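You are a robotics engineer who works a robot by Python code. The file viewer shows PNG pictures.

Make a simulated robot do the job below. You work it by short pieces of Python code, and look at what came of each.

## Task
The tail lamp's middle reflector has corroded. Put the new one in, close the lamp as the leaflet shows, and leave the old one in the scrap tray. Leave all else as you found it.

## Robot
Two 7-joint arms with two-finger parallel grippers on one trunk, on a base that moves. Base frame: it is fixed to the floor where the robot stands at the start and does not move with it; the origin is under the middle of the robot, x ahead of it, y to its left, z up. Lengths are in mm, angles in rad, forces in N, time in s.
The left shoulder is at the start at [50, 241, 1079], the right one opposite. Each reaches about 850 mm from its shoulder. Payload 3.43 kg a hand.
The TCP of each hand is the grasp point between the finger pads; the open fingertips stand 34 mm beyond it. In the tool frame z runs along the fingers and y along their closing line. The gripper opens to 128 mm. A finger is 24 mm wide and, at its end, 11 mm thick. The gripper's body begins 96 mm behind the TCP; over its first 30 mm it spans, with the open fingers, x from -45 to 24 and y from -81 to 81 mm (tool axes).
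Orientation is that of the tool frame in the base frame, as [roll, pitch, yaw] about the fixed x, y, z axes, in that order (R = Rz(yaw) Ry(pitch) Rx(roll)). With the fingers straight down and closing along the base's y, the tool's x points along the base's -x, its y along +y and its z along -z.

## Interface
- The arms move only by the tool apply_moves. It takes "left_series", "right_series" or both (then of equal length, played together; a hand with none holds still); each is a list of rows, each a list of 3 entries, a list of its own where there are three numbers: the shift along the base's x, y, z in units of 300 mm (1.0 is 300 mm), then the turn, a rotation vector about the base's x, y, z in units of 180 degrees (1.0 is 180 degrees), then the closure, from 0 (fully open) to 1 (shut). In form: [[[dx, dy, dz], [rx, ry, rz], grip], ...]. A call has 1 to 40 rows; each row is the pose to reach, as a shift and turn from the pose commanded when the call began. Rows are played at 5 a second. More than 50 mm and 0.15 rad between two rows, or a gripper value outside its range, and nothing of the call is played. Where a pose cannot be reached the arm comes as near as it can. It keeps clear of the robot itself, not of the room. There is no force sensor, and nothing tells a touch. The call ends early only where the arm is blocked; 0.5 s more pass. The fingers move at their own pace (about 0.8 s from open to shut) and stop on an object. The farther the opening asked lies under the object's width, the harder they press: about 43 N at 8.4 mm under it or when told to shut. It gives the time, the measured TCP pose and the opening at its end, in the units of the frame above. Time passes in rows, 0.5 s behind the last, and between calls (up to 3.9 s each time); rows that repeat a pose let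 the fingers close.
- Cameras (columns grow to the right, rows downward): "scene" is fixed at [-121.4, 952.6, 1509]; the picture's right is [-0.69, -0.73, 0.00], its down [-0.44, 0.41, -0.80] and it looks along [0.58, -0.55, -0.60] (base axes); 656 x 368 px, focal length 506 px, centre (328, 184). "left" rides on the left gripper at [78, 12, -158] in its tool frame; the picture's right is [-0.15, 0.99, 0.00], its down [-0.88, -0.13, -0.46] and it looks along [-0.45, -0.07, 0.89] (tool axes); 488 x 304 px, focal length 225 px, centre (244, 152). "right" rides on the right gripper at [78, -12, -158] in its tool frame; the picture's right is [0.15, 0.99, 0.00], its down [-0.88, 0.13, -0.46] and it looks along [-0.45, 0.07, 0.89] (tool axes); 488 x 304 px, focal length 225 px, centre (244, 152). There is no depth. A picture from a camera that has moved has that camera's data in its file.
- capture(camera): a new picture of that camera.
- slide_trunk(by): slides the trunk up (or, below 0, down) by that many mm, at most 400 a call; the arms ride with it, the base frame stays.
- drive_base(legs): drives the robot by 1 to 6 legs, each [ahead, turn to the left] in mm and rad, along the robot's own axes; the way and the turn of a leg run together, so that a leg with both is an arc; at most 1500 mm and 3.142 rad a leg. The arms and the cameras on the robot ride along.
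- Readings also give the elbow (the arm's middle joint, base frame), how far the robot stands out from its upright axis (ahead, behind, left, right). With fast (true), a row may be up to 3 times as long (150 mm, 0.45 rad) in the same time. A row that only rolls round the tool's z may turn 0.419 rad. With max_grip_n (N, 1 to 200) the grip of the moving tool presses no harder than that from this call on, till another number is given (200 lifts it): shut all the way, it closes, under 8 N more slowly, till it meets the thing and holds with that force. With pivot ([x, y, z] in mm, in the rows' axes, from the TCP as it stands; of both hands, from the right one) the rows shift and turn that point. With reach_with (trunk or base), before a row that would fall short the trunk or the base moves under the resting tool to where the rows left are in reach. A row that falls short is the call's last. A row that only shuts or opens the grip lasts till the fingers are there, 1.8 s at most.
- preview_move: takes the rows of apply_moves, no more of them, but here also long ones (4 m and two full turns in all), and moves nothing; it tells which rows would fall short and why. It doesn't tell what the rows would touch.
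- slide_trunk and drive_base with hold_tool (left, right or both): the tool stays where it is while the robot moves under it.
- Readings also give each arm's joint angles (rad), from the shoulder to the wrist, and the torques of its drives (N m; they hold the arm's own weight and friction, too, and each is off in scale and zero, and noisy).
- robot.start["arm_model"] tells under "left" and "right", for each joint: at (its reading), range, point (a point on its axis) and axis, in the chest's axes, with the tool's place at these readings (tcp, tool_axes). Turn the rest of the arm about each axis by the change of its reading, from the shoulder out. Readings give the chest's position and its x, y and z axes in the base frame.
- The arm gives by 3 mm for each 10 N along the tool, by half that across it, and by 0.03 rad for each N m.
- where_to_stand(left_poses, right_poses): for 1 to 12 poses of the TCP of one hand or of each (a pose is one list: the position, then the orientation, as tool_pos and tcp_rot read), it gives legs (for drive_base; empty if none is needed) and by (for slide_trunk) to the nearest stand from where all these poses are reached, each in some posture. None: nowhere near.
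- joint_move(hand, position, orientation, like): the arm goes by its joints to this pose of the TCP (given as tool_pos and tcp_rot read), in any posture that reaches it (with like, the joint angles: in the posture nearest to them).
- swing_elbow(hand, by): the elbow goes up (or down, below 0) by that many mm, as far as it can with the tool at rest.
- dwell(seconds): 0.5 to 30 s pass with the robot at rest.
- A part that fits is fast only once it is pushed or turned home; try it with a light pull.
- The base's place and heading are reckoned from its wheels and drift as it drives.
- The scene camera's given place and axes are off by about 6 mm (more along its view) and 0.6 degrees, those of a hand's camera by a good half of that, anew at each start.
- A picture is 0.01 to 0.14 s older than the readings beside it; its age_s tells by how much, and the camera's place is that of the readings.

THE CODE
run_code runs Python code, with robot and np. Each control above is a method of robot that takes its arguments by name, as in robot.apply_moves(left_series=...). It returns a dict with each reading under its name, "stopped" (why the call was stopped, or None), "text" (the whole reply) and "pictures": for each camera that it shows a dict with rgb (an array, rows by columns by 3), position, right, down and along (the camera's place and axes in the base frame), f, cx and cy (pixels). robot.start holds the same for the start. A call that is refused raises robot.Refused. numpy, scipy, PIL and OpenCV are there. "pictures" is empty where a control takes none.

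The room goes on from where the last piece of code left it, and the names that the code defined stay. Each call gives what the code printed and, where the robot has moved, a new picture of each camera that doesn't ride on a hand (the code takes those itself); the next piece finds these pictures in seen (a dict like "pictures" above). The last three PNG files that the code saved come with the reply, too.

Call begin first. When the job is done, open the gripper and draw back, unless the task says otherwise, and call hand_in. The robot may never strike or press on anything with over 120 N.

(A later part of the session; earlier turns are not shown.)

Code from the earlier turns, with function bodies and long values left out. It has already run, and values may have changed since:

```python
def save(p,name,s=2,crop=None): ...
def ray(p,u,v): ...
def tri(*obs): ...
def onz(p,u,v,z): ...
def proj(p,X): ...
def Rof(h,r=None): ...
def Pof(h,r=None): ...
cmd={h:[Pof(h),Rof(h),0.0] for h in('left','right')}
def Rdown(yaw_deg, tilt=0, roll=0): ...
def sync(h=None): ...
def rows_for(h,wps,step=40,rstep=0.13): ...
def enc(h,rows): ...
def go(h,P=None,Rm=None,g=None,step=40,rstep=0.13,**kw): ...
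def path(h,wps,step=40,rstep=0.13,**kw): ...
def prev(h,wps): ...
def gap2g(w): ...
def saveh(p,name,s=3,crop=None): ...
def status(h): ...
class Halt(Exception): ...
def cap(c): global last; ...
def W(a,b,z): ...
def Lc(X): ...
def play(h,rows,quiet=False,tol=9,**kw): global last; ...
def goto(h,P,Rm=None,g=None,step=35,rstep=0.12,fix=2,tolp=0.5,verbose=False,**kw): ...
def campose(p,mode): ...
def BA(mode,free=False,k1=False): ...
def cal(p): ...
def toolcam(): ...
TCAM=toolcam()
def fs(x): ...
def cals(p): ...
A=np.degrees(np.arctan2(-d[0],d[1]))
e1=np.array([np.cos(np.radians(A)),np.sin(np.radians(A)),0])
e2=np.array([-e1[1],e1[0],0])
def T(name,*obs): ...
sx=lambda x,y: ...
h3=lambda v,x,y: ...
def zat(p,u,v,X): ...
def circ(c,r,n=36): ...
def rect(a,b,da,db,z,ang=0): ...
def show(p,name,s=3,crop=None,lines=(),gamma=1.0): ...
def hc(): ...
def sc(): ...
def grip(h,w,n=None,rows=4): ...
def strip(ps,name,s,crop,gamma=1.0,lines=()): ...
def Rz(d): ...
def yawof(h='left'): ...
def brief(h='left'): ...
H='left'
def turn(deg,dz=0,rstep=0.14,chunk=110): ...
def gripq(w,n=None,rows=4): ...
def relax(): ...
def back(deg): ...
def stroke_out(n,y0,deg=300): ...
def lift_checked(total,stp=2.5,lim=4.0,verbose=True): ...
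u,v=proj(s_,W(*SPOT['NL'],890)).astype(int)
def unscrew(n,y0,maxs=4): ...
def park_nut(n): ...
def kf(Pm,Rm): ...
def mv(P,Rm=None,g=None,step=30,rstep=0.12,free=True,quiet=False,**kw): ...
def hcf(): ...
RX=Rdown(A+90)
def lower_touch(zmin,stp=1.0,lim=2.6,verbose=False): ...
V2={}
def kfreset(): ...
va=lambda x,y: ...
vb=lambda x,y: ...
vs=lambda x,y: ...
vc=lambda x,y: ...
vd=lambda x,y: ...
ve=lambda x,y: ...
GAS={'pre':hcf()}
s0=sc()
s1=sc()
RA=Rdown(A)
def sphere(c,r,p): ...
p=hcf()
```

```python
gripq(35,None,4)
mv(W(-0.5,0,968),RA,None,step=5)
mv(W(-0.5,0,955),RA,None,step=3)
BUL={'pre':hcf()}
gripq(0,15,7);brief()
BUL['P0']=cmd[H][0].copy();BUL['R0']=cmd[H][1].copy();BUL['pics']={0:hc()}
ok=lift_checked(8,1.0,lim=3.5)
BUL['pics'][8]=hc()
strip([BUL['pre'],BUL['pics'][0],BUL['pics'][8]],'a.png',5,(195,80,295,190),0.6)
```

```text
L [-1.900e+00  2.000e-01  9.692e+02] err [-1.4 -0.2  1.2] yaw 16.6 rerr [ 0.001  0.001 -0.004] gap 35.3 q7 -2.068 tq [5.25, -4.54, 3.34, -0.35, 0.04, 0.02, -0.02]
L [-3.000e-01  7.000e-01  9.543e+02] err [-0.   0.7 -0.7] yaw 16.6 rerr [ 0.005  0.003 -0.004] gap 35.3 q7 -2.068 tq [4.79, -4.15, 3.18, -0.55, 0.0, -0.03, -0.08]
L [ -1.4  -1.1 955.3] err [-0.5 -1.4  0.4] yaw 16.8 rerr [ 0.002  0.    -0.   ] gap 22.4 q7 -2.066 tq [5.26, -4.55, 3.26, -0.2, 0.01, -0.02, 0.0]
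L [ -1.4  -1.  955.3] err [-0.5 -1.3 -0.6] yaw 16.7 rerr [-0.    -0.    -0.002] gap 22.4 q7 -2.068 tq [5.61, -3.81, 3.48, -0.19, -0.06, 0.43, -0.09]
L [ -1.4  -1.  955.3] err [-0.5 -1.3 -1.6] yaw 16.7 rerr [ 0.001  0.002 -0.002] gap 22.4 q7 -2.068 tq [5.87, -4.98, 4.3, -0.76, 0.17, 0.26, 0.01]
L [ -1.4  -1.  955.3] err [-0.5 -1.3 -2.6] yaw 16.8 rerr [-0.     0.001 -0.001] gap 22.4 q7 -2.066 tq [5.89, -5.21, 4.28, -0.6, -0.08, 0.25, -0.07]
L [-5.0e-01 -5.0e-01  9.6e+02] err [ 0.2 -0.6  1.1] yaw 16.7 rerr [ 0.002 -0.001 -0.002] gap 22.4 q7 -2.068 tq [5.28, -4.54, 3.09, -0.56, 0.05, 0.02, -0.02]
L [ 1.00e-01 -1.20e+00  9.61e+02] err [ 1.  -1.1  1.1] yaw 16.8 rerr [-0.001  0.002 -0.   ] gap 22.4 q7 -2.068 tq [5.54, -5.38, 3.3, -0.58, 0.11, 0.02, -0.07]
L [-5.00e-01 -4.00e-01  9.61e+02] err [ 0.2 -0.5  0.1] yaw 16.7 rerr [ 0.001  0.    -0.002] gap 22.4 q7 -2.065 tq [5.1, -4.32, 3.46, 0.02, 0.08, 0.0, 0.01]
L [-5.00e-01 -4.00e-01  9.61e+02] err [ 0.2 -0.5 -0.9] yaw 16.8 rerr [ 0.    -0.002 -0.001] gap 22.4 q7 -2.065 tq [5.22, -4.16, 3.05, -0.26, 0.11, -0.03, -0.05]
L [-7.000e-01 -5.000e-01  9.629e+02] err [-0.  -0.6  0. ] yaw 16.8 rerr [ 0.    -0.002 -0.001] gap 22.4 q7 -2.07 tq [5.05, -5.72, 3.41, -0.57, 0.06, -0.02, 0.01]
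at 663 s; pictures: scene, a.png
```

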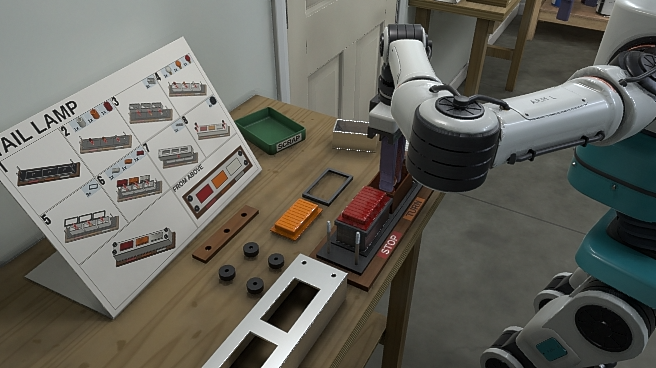

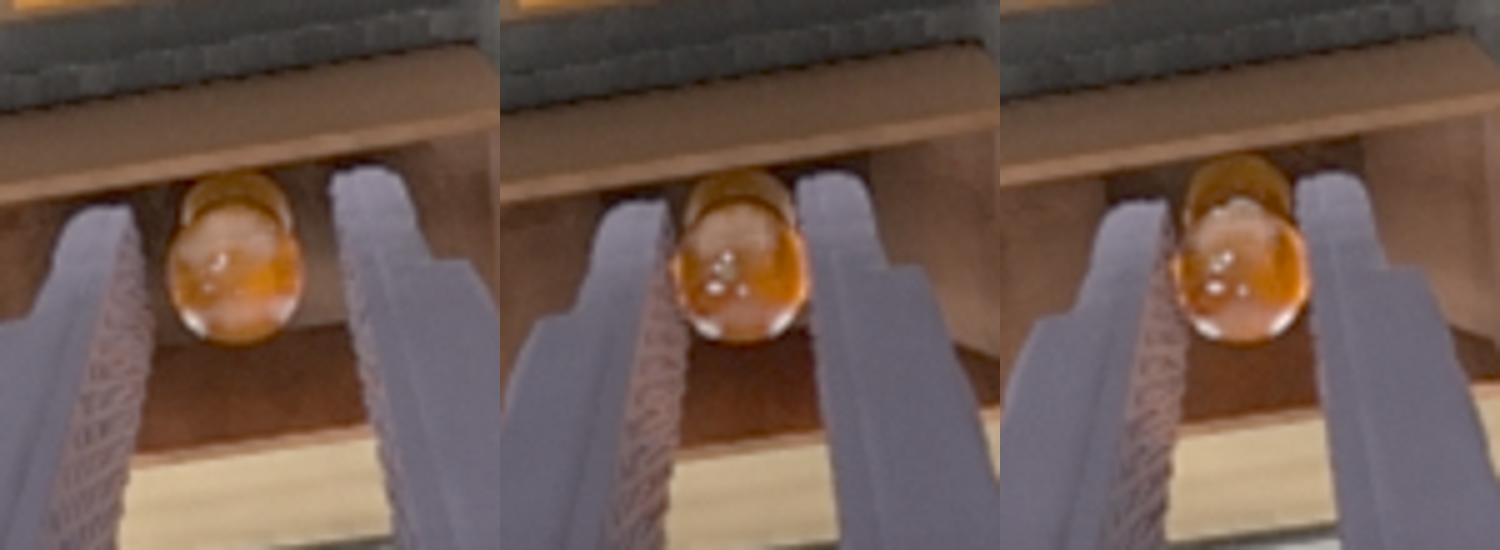

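```python
for dz in (16,25,45):
    mv(BUL['P0']+[0,0,dz],None,None,step=4);BUL['pics'][dz]=hc()
mv(BUL['P0']+[0,0,80],None,None,step=10)
mv(BUL['P0']+[0,0,80]+e1*45,None,None,step=10)
V2['g']=hcf()
strip([BUL['pics'][z] for z in (16,25,45)],'a.png',5,(195,70,295,190),0.6)
show(V2['g'],'b.png',6,(150,0,340,170),gamma=0.6)
s_=sc();V2['s3']=s_;show(s_,'c.png',9,(330,110,430,215),gamma=0.6)
```

```text
L [-1.700e+00  7.000e-01  9.726e+02] err [-1.3  0.2  1.7] yaw 16.6 rerr [-0.    -0.    -0.003] gap 22.4 q7 -2.072 tq [4.75, -5.72, 3.17, -0.81, -0.04, -0.09, -0.02]
L [-1.500e+00  1.000e-01  9.796e+02] err [-0.9 -0.3 -0.3] yaw 16.7 rerr [-0.    -0.    -0.002] gap 22.4 q7 -2.072 tq [5.29, -5.83, 3.39, -1.05, 0.06, 0.03, -0.05]
L [1.300e+00 8.000e-01 9.987e+02] err [ 1.5  1.2 -1.2] yaw 16.7 rerr [ 0.001 -0.001 -0.001] gap 22.4 q7 -2.077 tq [4.8, -6.83, 3.35, -1.06, 0.01, 0.0, 0.02]
L [-4.000e-01  5.000e-01  1.035e+03] err [-0.   0.4  0.1] yaw 16.8 rerr [-0.002  0.002  0.001] gap 22.4 q7 -2.072 tq [4.82, -7.51, 3.2, -1.38, 0.03, 0.0, 0.0]
L [  45.6   -2.2 1036.7] err [ 1.7 -1.9  1.8] yaw 16.7 rerr [ 0.001  0.001 -0.001] gap 22.4 q7 -2.168 tq [6.12, -5.61, 3.79, -1.06, -0.08, -0.02, -0.07]
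at 669 s; pictures: scene, a.png, b.png, c.png
```

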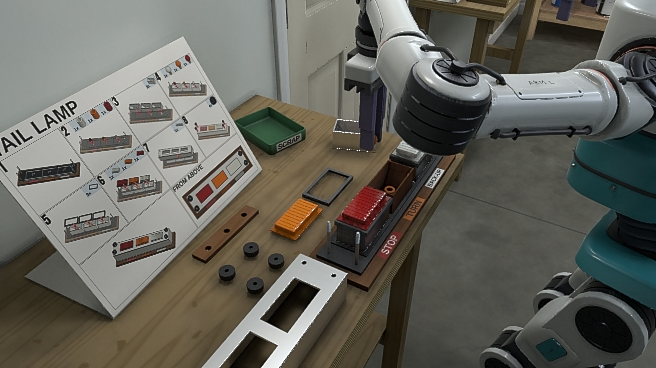

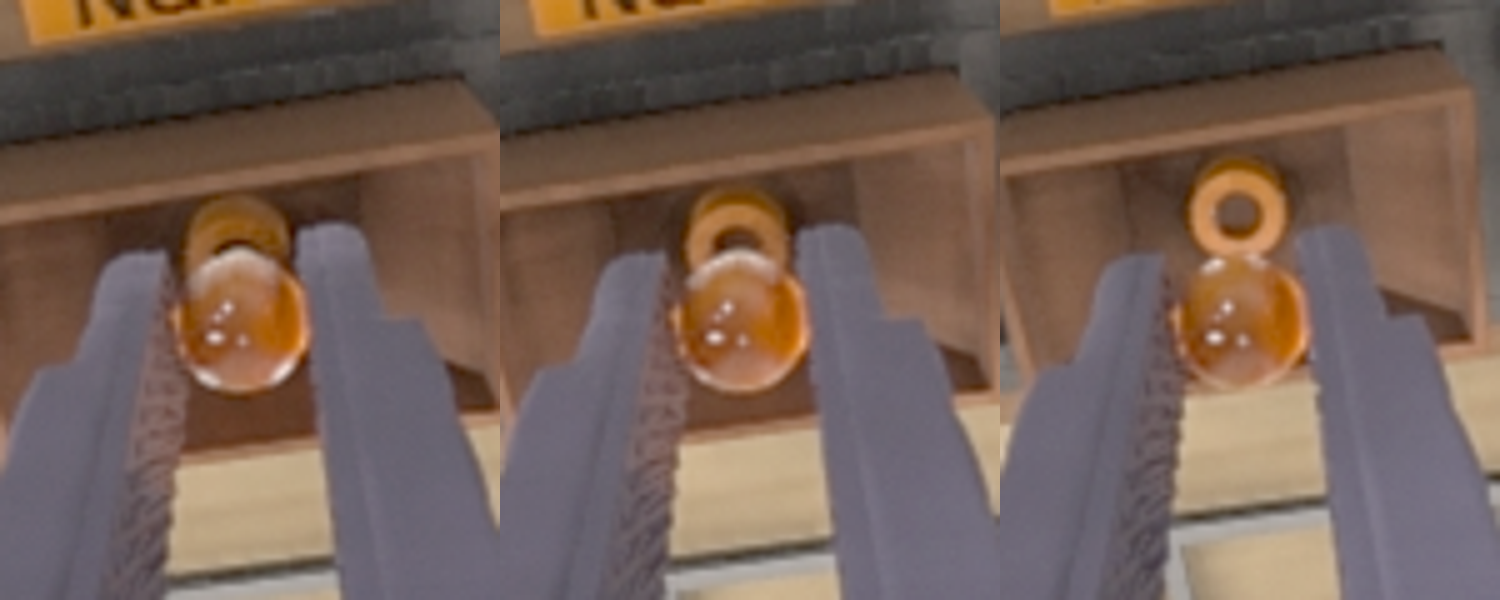

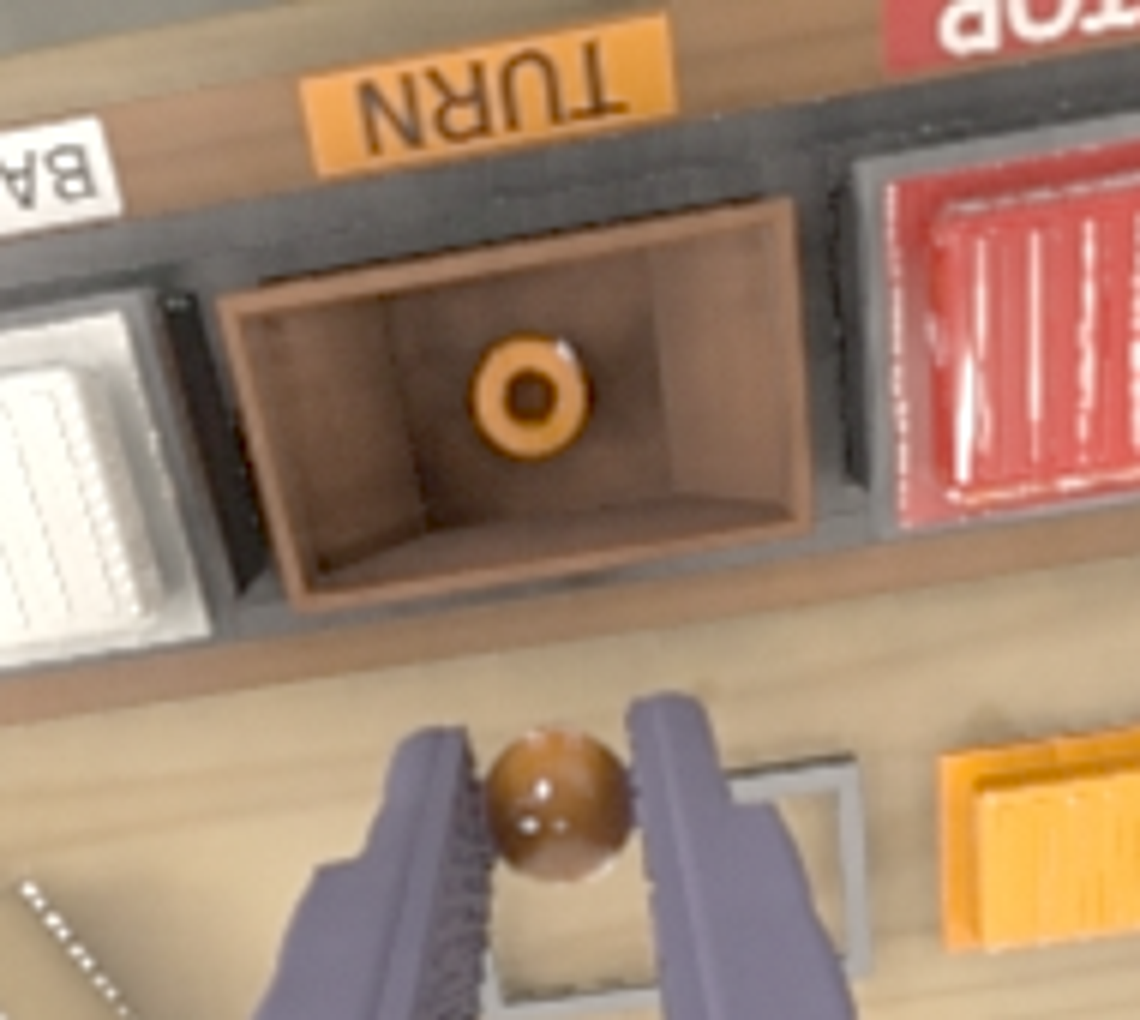

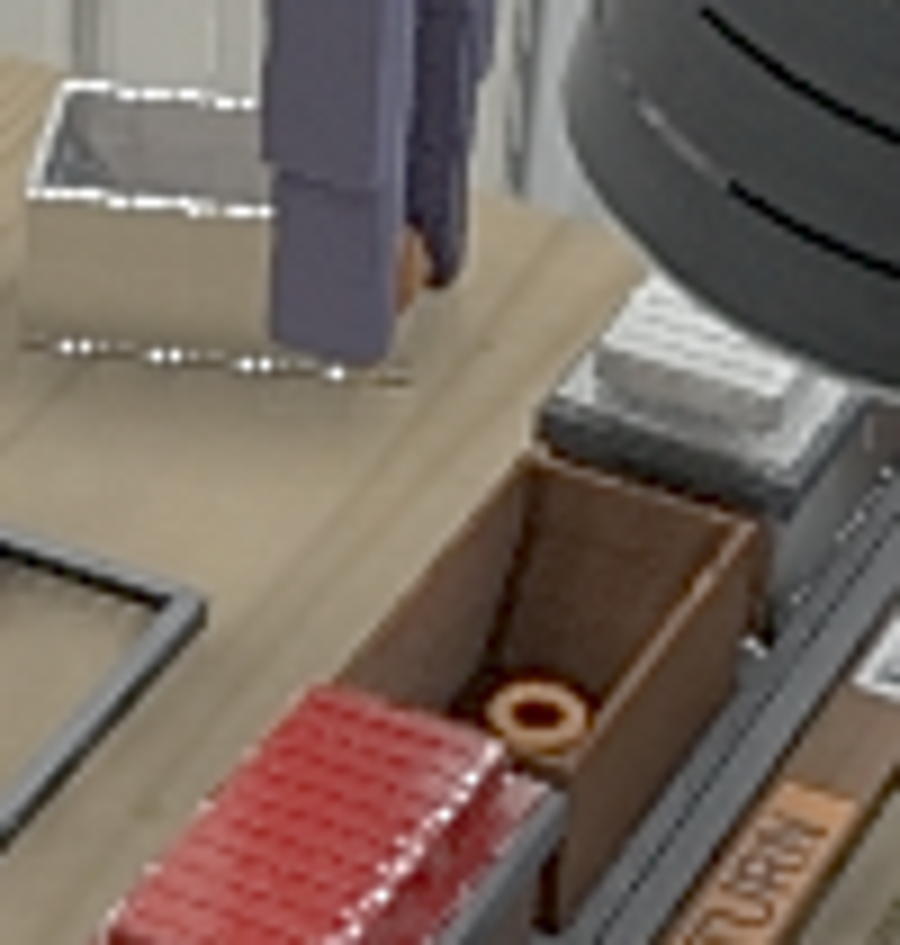

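```python
vg=lambda x,y:(V2['g'],150+x/6,y/6);v45=lambda x,y:(BUL['pics'][45],195+(x-1000)/5,70+y/5);vs3=lambda x,y:(V2['s3'],330+x/9,110+y/9)
SOCK=T('socket',vg(531,398),v45(1238,213),vs3(537,712))
T('refl NR',vg(216,301),vs3(757,520),(V2['f'],150+217/6,50+349/6))
T('refl NL',vg(792,198),(V2['f'],150+859/6,50+248/6),v45(1474,88))
T('refl FR',vg(298,612),vs3(533,447))
mv(W(170,130,1010),Rdown(A-20),None);status(H)
mv(W(213.7,169.4,975),Rdown(A-25),None,step=15);status(H)
s_=sc();u,v=proj(s_,W(213.7,169.4,920)).astype(int);show(s_,'c.png',10,(u-40,v-45,u+40,v+40),gamma=0.6)
V2['h']=hcf();show(V2['h'],'b.png',6,(150,40,340,190),[circ(W(213.7,169.4,888),5.5),circ(W(213.5,219.2,888),5.5)],gamma=0.8)
```

```text
socket [-6.000e-01  1.100e+00  9.172e+02] [0.2, 0.3, 0.1]
refl NR [-26.4 -47.5 945.4] [0.7, 0.1, 0.7]
refl NL [-26.9  47.4 949.1] [0.2, 0.8, 0.8]
refl FR [ 24.8 -45.6 947.2] [0.8, 0.8]
STOPPED None
clock: 670.9
left_tool_pos: [464.3, 502.3, 1014.1]
left_tcp_rot: [3.141, 0.0, 3.122]
left_finger_gap: 22.4
left_joint angles: [1.92, 1.232, -1.836, 1.393, -1.47, 1.655, -3.009]
left_joint torques: [7.15, -5.43, 3.62, -0.21, -0.1, -0.09, 0.05]
left_elbow: [166.6, 525.8, 1219.7]
left hand out of reach, approached as far as the arm can: row 6 (row 6: joint 7 at its end (1 is at the shoulder); short by 15.0 mm and 0.035 rad)
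right_tool_pos: [330.4, -254.4, 1149.0]
right_tcp_rot: [3.141, 0.002, -3.142]
right_finger_gap: 127.8
right_joint angles: [2.206, 1.052, -1.593, 2.075, -1.025, 1.868, -2.04]
right_joint torques: [5.37, -2.44, 6.6, -4.1, 0.11, 0.09, -0.06]
right_elbow: [189.2, -501.2, 1287.1]
left joints allow a turn about the tool's z of: [0.0, -5.934]
trunk travel left (down, up): [-362.0, 39.0]
robot x, y, heading: [-1.1, 2.8, -0.0]
stands out: [509.0, 280.0, 585.0, 562.0]
chest position: [0.0, -0.2, 1185.3]
chest axes: [[1.0, 0.0, 0.0002], [0.0, 1.0, 0.0001], [-0.0002, -0.0001, 1.0]]
left pos [ 464.3  502.3 1014.1] err [ -8.6 -18.2   4.1] rerr [ 0.001 -0.     0.035] gap 22.4 q [1.92, 1.232, -1.836, 1.393, -1.47, 1.655, -3.009] elb [166.6, 525.8, 1219.7] t 670.9
Traceback (most recent call last):
  File "code49", line 7, in <module>
    mv(W(170,130,1010),Rdown(A-20),None);status(H)
    ~~^^^^^^^^^^^^^^^^^^^^^^^^^^^^^^^^^^
  File "code34", line 17, in mv
    play(H,rows_for(H,wps,step,rstep),quiet=True,**kw)
    ~~~~^^^^^^^^^^^^^^^^^^^^^^^^^^^^^^^^^^^^^^^^^^^^^^
  File "code12", line 10, in play
    print('STOPPED',r['stopped']);print(r['text']);status(h);sync(h);raise Halt()
                                                                     ^^^^^^^^^^^^
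Halt
at 671 s; pictures: scene
```

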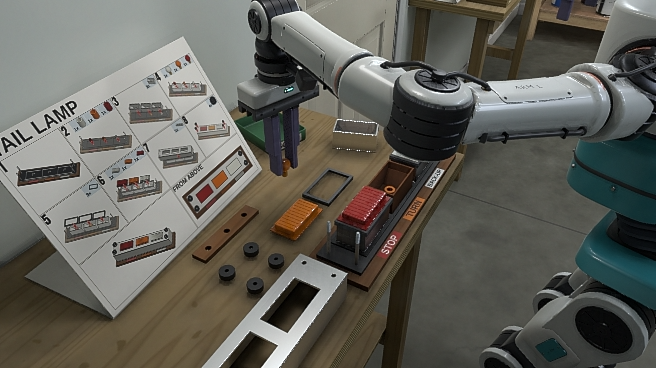

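```python
kfreset()
RB=Rdown(A+110)
mv(W(160,110,1010),RB,None)
mv(W(213.7,169.4,985),RB,None,step=15)
mv(W(213.7,169.4,970),RB,None,step=8)
mv(W(213.7,169.4,960),RB,None,step=8);status(H)
s_=sc();V2['s4']=s_;u,v=proj(s_,W(213.7,169.4,915)).astype(int);print(u,v);show(s_,'c.png',12,(u-35,v-35,u+35,v+35),gamma=0.6)
V2['h']=hcf();show(V2['h'],'b.png',6,(150,40,340,190),[circ(W(213.7,169.4,888),5.5),circ(W(213.5,219.2,888),5.5)],gamma=0.8)
```

```text
L [ 157.7  108.5 1009.5] err [-1.7 -2.1 -0.5] yaw 126.9 rerr [-0.    -0.003  0.   ] gap 22.4 q7 -0.761 tq [7.98, -4.17, 3.59, -0.57, -0.03, 0.02, 0.0]
L [211.9 167.9 984. ] err [-1.3 -1.9 -1. ] yaw 126.6 rerr [-0.    -0.001 -0.005] gap 22.4 q7 -1.072 tq [8.84, -2.31, 2.87, 0.08, -0.07, -0.11, 0.02]
L [212.1 169.  970.3] err [-1.4 -0.8  0.3] yaw 126.7 rerr [-0.    -0.003 -0.003] gap 22.4 q7 -1.072 tq [8.34, -1.42, 2.89, -0.23, 0.02, -0.1, 0.0]
L [211.6 169.7 960.5] err [-2.1 -0.3  0.5] yaw 126.7 rerr [-0.    -0.003 -0.003] gap 22.4 q7 -1.07 tq [8.35, -2.36, 2.92, -0.77, 0.04, -0.09, -0.06]
left pos [501.2 570.5 960.5] err [-1.6 -0.3  0.4] rerr [-0.    -0.003 -0.002] gap 22.4 q [1.674, 1.103, -1.728, 0.969, -1.496, 1.541, -1.07] elb [207.9, 508.6, 1199.2] t 678.7
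242 203
at 679 s; pictures: scene, c.png, b.png
```

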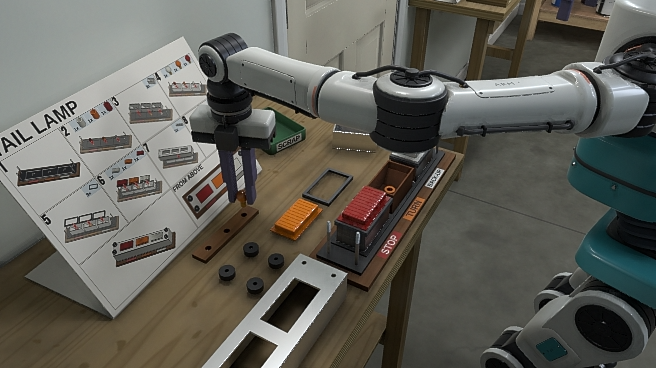

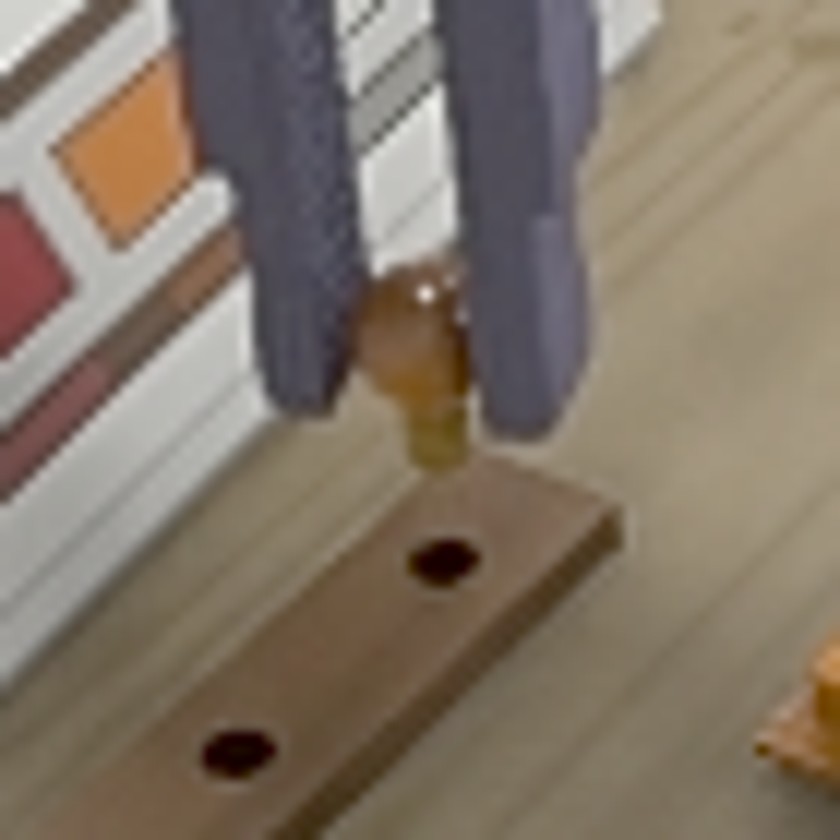

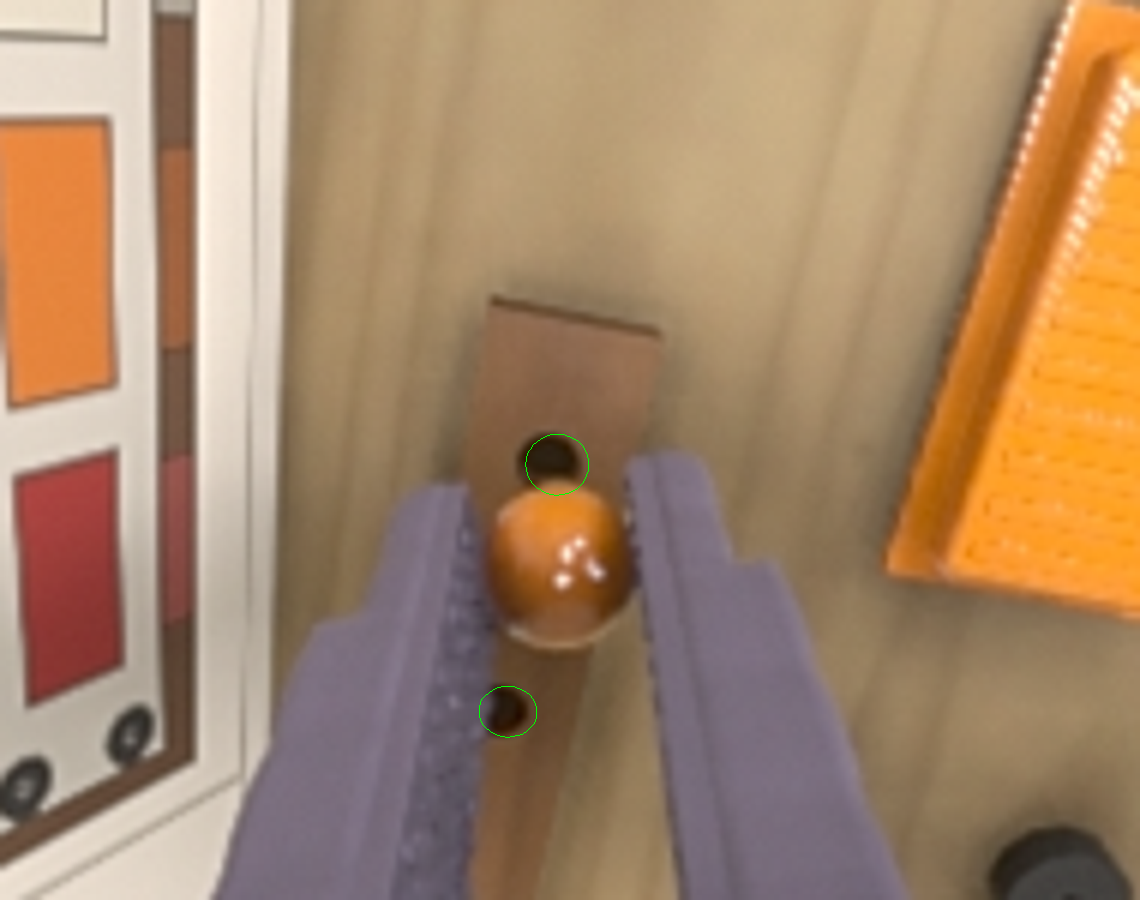

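```python
def tpt(u,v,z):
    o,d=ray(TCAM,u,v);return (o+d*(z-o[2])/d[2]).round(2)
vs4=lambda x,y:(V2['s4'],242-35+x/12,203-35+y/12);vh=lambda x,y:(V2['h'],150+x/6,40+y/6)
Xh=T('hole',vs4(444,562),vh(549,461));T('hole2',vs4(239,753),vh(505,710))
Xb=T('bulb',vs4(425,328),vh(560,566))
print('stem tip z',zat(*vs4(439,452),Xb))
print('bulb tool',tpt(150+560/6,40+566/6,25.5),'hole tool',tpt(150+549/6,40+461/6,72))
print('at socket: bulb',tpt(195+(741-500)/5,80+274/5,25.5),'socket',[tpt(195+(x_-k_*500)/5,70+y_/5,955+dz-917) for k_,x_,y_,dz in((2,1238,213,45),)])
print(Lc(cmd[H][0]),Lc(BUL['P0']))
```

```text
hole [214.9 169.3 886.4] [0.4, 0.4]
hole2 [214.1 219.3 887.3] [0.0, 0.0]
bulb [212.8 169.1 933.7] [0.4, 0.4]
stem tip z 909.3
bulb tool [ 0.46  0.24 25.5 ] hole tool [ 1.21 -1.63 72.  ]
at socket: bulb [ 0.05  0.06 25.5 ] socket [array([ 2.2 , -0.36, 83.  ])]
[213.2 169.5 960.1] [-5.000e-01  1.000e-01  9.549e+02]
at 679 s; pictures: none, as the robot has not moved
```

```python
mv(cmd[H][0]+cmd[H][1]@np.array([0.1,-1.8,0])+[0,0,-19],None,None,step=4,free=False)
s_=sc();u,v=242,210;show(s_,'c.png',14,(u-25,v-25,u+25,v+25),gamma=0.6)
p=hcf();show(p,'b.png',8,(195,80,295,190),gamma=0.8)
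```

```text
L [215.8 170.2 940.2] err [ 0.8  0.4 -0.9] yaw 126.7 rerr [-0.    -0.003 -0.002] gap 22.4 q7 -1.082 tq [8.6, -1.03, 2.75, -0.85, 0.02, -0.06, -0.09]
at 680 s; pictures: scene, c.png, b.png
```

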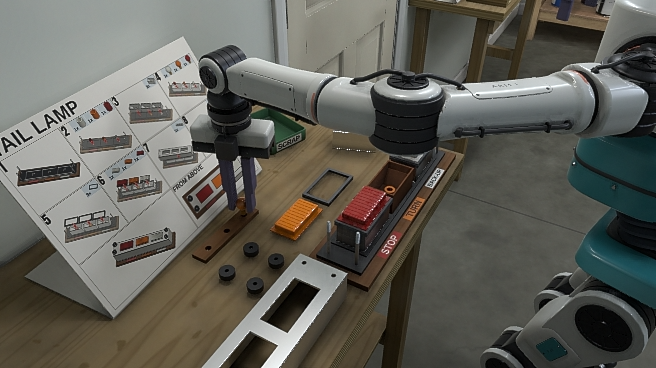

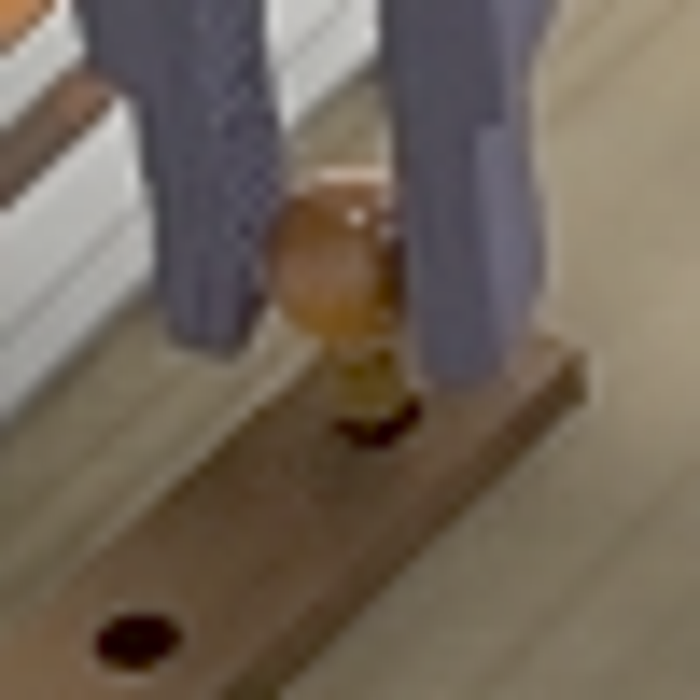

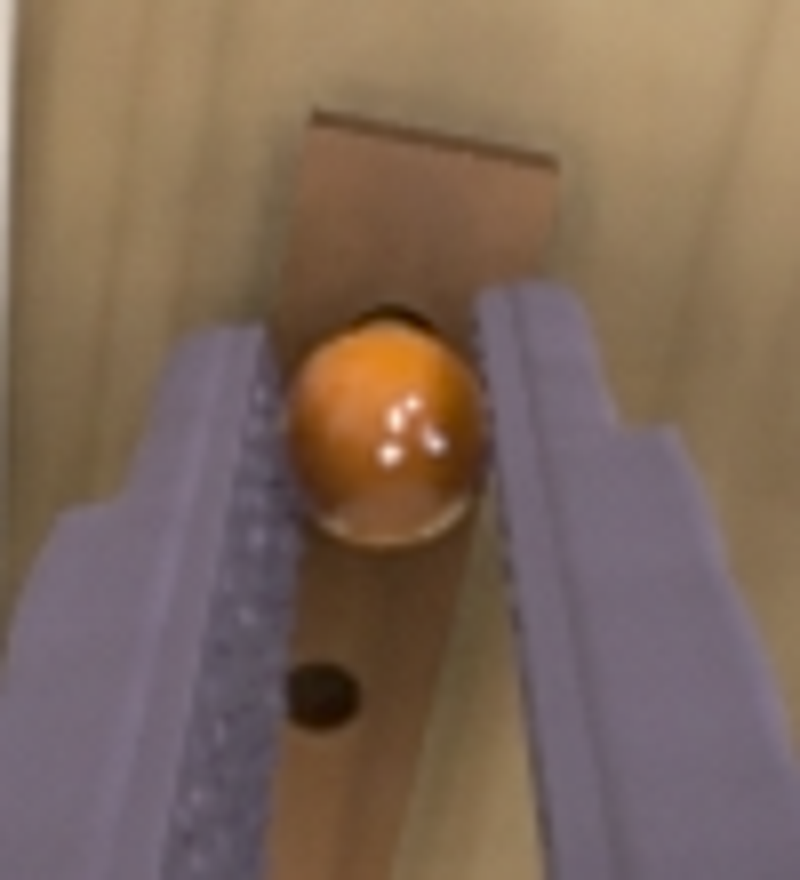

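```python
mv(cmd[H][0]+cmd[H][1]@np.array([0.2,0.7,0]),None,None,step=4,free=False)
lower_touch(929,verbose=True,lim=1.8)
s_=sc();u,v=242,210;show(s_,'c.png',14,(u-25,v-25,u+25,v+25),gamma=0.6)
p=hcf();show(p,'b.png',8,(195,80,295,190),gamma=0.8)
```

```text
L [213.9 169.3 940.3] err [-0.4 -0.4 -0.8] yaw 126.7 rerr [ 0.002 -0.001 -0.002] gap 22.4 q7 -1.077 tq [9.19, -0.33, 2.85, -0.65, -0.02, -0.08, 0.01]
L [215.9 168.2 939.1] err [ 1.8 -0.9 -1. ] yaw 126.7 rerr [-0.    -0.003 -0.002] gap 22.4 q7 -1.079 tq [8.38, -1.4, 2.86, -0.74, 0.07, -0.06, -0.06]
L [213.6 170.  937.8] err [-0.9  0.2 -1.3] yaw 126.7 rerr [ 0.002 -0.001 -0.002] gap 22.4 q7 -1.079 tq [8.53, -1.45, 3.03, -0.72, 0.05, -0.07, -0.05]
L [213.7 169.9 937.8] err [-0.8  0.1 -0.3] yaw 126.7 rerr [ 0.002 -0.001 -0.002] gap 22.4 q7 -1.079 tq [8.82, -1.08, 2.76, -0.56, 0.03, -0.03, -0.02]
L [214.3 170.  936.6] err [-0.2  0.4 -0.5] yaw 126.7 rerr [-0.    -0.003 -0.002] gap 22.4 q7 -1.079 tq [8.37, -0.32, 2.72, -0.63, -0.04, -0.06, -0.06]
L [212.4 169.8 935.6] err [-2.  -0.4 -0.5] yaw 126.7 rerr [-0.    -0.003 -0.002] gap 22.4 q7 -1.079 tq [8.28, -0.88, 2.52, -0.67, -0.1, -0.07, 0.0]
L [212.4 169.8 935.5] err [-2.  -0.4  0.4] yaw 126.7 rerr [-0.    -0.003 -0.002] gap 22.4 q7 -1.079 tq [8.44, -1.02, 2.44, -0.79, -0.09, 0.01, -0.03]
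L [214.4 170.6 935.7] err [-0.3  1.   1.6] yaw 126.7 rerr [-0.    -0.003 -0.002] gap 22.4 q7 -1.084 tq [8.51, -0.8, 2.95, -1.01, -0.14, -0.03, -0.07]
L [214.4 169.6 933.7] err [0.  0.  0.6] yaw 126.6 rerr [-0.003 -0.002 -0.004] gap 22.4 q7 -1.084 tq [7.94, 1.39, 2.4, -0.9, -0.35, 0.04, -0.06]
L [214.2 171.1 931.8] err [-0.6  1.4 -0.3] yaw 126.7 rerr [-0.001 -0.001 -0.003] gap 22.4 q7 -1.082 tq [8.31, -0.41, 2.41, -0.99, -0.25, -0.05, 0.0]
L [214.5 171.1 930.5] err [-0.3  1.5 -0.6] yaw 126.7 rerr [-0.001 -0.001 -0.003] gap 22.4 q7 -1.082 tq [8.58, -0.59, 2.71, -0.53, -0.11, -0.07, -0.01]
L [214.2 170.3 929.9] err [-0.4  0.6 -0.2] yaw 126.7 rerr [-0.001 -0.001 -0.003] gap 22.4 q7 -1.082 tq [8.52, -0.68, 2.86, -0.79, -0.04, -0.12, -0.03]
L [213.6 170.5 928.5] err [-1.   0.7 -0.6] yaw 126.7 rerr [-0.001 -0.001 -0.003] gap 22.4 q7 -1.082 tq [8.2, -0.94, 2.68, -0.69, 0.01, -0.05, -0.06]
L [212.8 169.9 930.7] err [-1.6 -0.1  1.7] yaw 126.7 rerr [-0.    -0.003 -0.003] gap 22.4 q7 -1.077 tq [8.08, 0.42, 2.08, 0.12, 0.11, 0.03, 0.02]
no touch, z 930.7
at 687 s; pictures: scene, c.png, b.png
```

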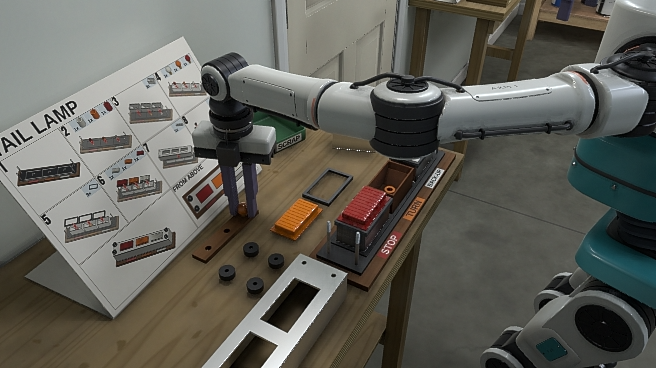

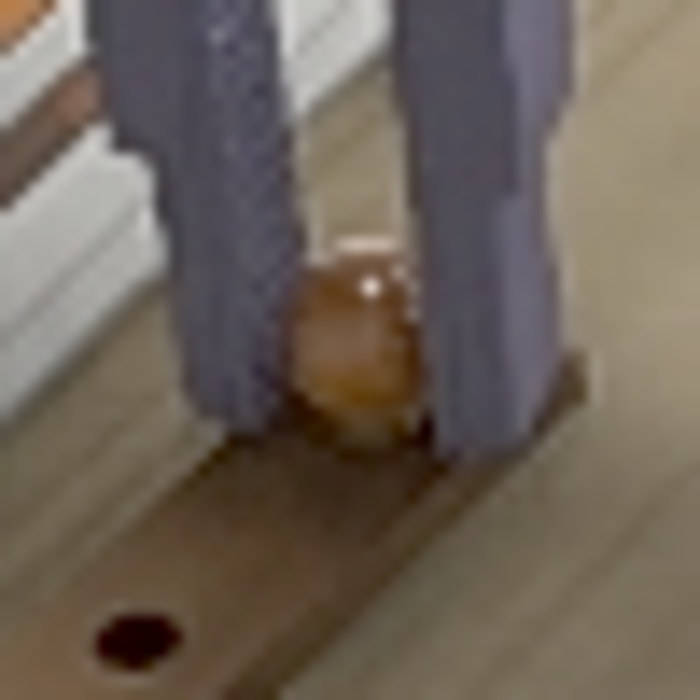

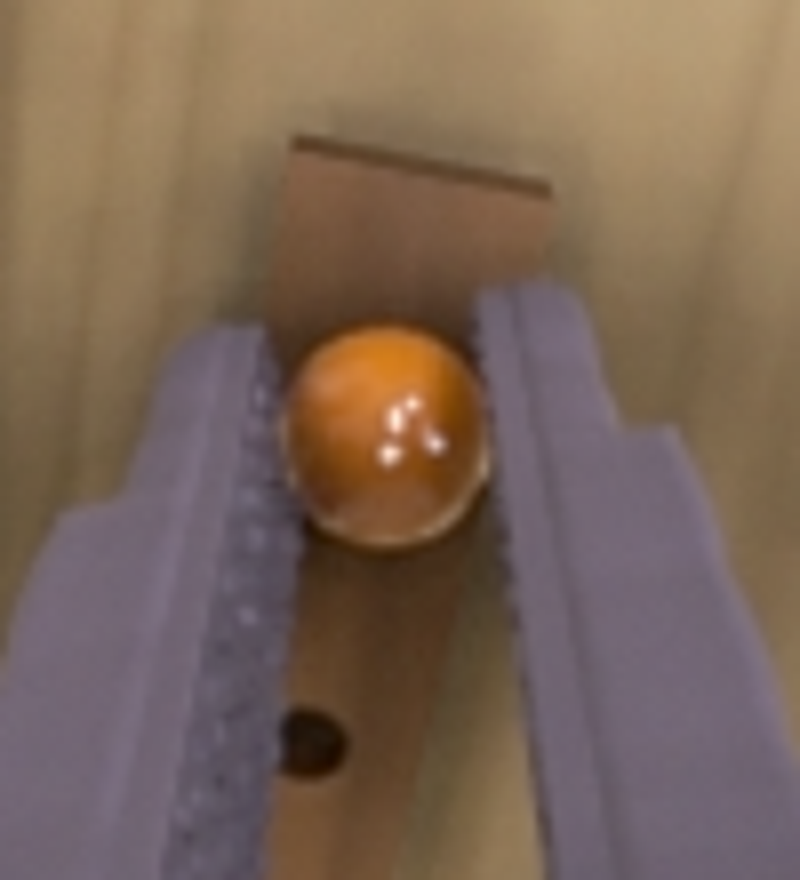

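```python
lower_touch(927,verbose=True,lim=2.0)
go(H,np.array([*cmd[H][0][:2],929.0]),quiet=True);brief()
BUL['Pt']=cmd[H][0].copy();BUL['Rt']=cmd[H][1].copy();BUL['held_t']=hc();sA=sc()
gripq(36,None,5);BUL['open_t']=hc()
mv(cmd[H][0]+[0,0,30],None,None,step=6)
mv(cmd[H][0]+[0,0,70],None,None,step=15)
sB=sc();BUL['s_t']=sB
strip([sA,sB],'c.png',14,(242-25,210-25,242+25,210+25),0.6)
strip([BUL['held_t'],BUL['open_t']],'b.png',6,(195,80,295,190),0.8)
```

```text
L [213.2 170.  930.6] err [-1.3  0.1  2.6] yaw 126.7 rerr [-0.001 -0.001 -0.003] gap 22.4 q7 -1.082 tq [7.43, -1.12, 2.22, -0.71, -0.01, -0.15, -0.02]
touch at 930.6 cmd 928.0
L [213.9 168.6 929.9] err [-0.2 -1.1  0.9] yaw 126.7 rerr [-0.    -0.    -0.003] gap 22.4 q7 -1.082 tq [7.64, -0.7, 2.75, -0.72, 0.08, -0.07, -0.05]
L [214.3 171.1 957.2] err [-0.5  1.4 -1.8] yaw 126.7 rerr [-0.    -0.    -0.003] gap 36.2 q7 -1.077 tq [8.83, -0.83, 2.87, -0.27, -0.05, -0.01, 0.02]
L [ 216.1  169.9 1028.1] err [ 1.6  0.5 -0.5] yaw 126.6 rerr [ 0.    -0.002 -0.003] gap 36.2 q7 -1.103 tq [8.35, -4.3, 2.55, -0.46, -0.04, -0.07, 0.05]
at 692 s; pictures: scene, c.png, b.png
```

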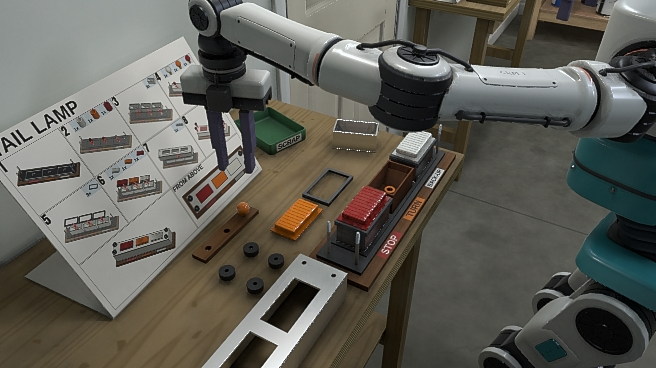

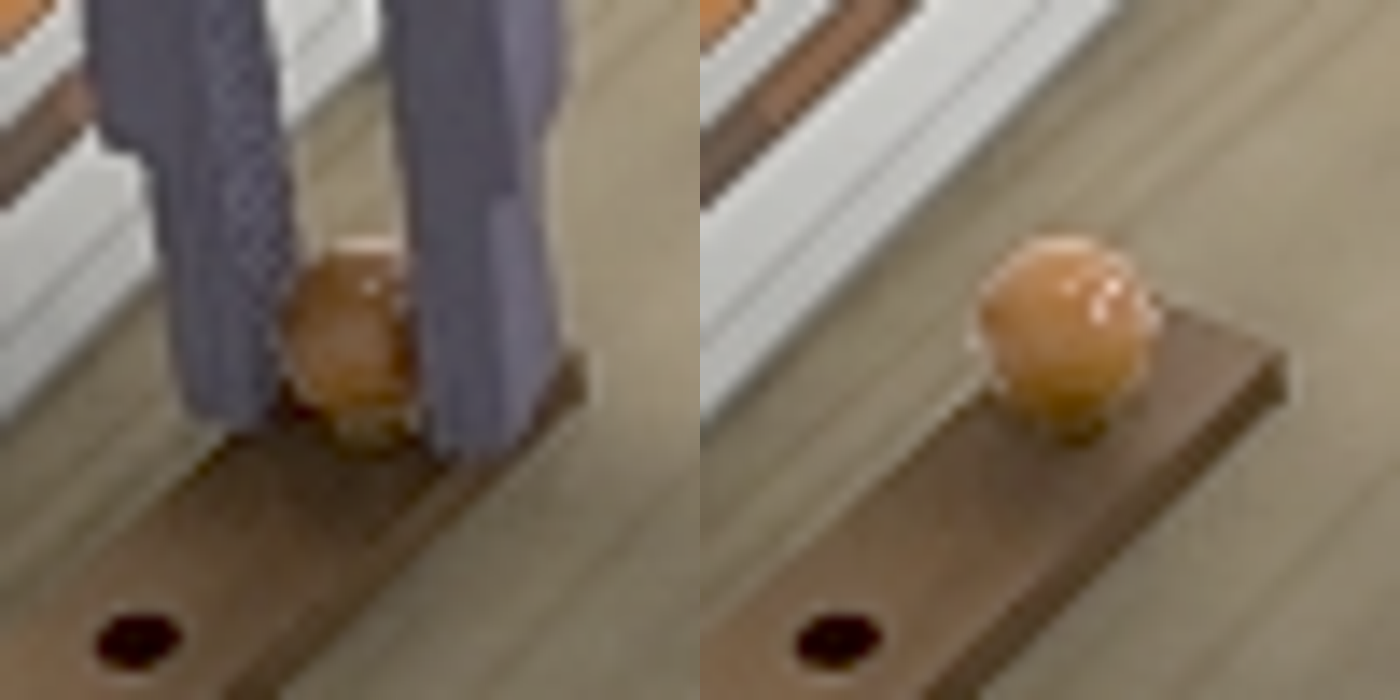

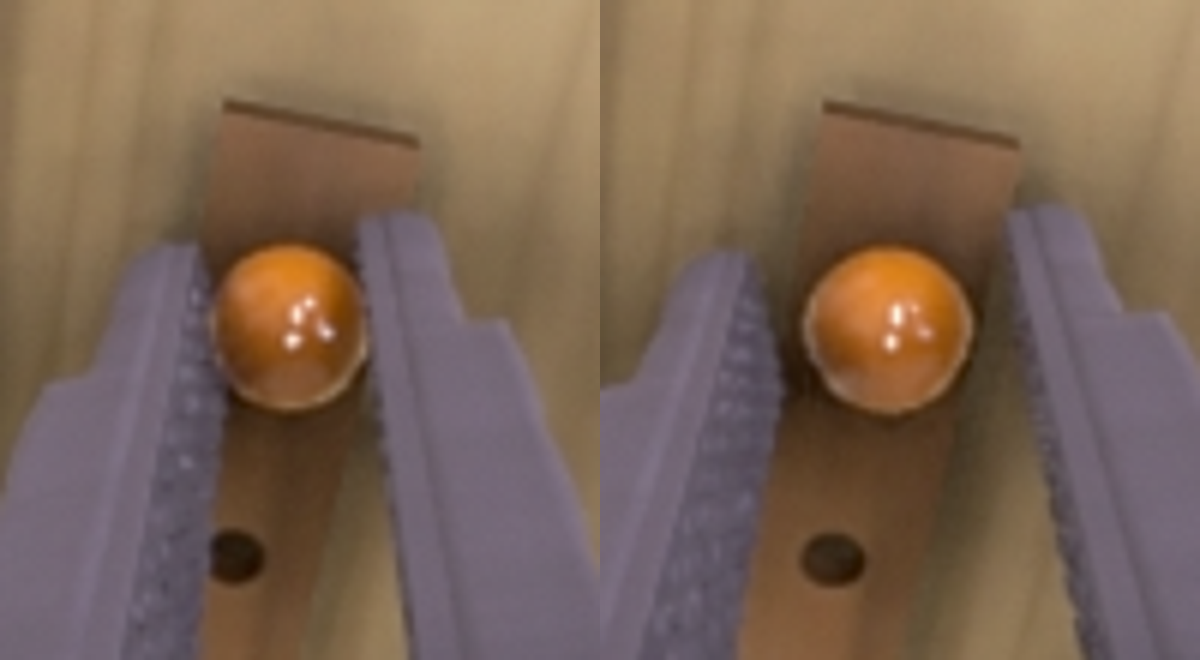

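```python
mv(W(190,-70,1040),Rdown(A+90),gap2g(128));status(H)
V2['i']=hcf();show(V2['i'],'a.png',3,(0,0,488,230))
mv(W(200,-130,1020),Rdown(A+20),None);status(H)
V2['j']=hcf();show(V2['j'],'b.png',3,(0,0,488,230))
mv(W(160,-150,1010),Rdown(A+130),None);status(H)
V2['k']=hcf();show(V2['k'],'c.png',3,(0,0,488,230))
```

```text
L [ 189.5  -72.1 1041.3] err [ 0.1 -2.2  1.3] yaw 107.1 rerr [ 0.005 -0.     0.003] gap 128.4 q7 -0.812 tq [10.27, -1.6, 3.48, -0.98, 0.03, -0.01, -0.04]
left pos [ 550.2  332.7 1041.3] err [ 0.1 -1.6  1. ] rerr [ 0.004 -0.     0.003] gap 128.4 q [1.84, 0.791, -1.719, 1.258, -1.408, 1.672, -0.812] elb [274.1, 447.1, 1243.7] t 694.7
L [ 199.3 -129.7 1019.9] err [-0.7  0.1 -0.1] yaw 36.8 rerr [ 0.001  0.001 -0.002] gap 128.4 q7 -1.981 tq [11.36, -0.75, 3.3, -1.0, -0.02, -0.04, 0.02]
left pos [ 576.3  280.4 1019.9] err [-0.6  0.  -0.1] rerr [ 0.001  0.001 -0.001] gap 128.4 q [1.747, 0.639, -1.651, 1.159, -1.452, 1.653, -1.981] elb [308.1, 408.5, 1229.9] t 697.5
L [ 159.1 -149.2 1009.7] err [-1.   0.5 -0.3] yaw 146.9 rerr [-0.001  0.002  0.001] gap 128.4 q7 0.094 tq [10.44, -0.47, 3.62, -1.27, -0.03, -0.06, -0.08]
left pos [ 543.5  250.1 1009.7] err [-0.8  0.4 -0.2] rerr [-0.001  0.001  0.001] gap 128.4 q [1.798, 0.682, -1.74, 1.368, -1.393, 1.583, 0.094] elb [297.7, 422.7, 1239.0] t 701.6
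at 702 s; pictures: scene, a.png, b.png, c.png
```

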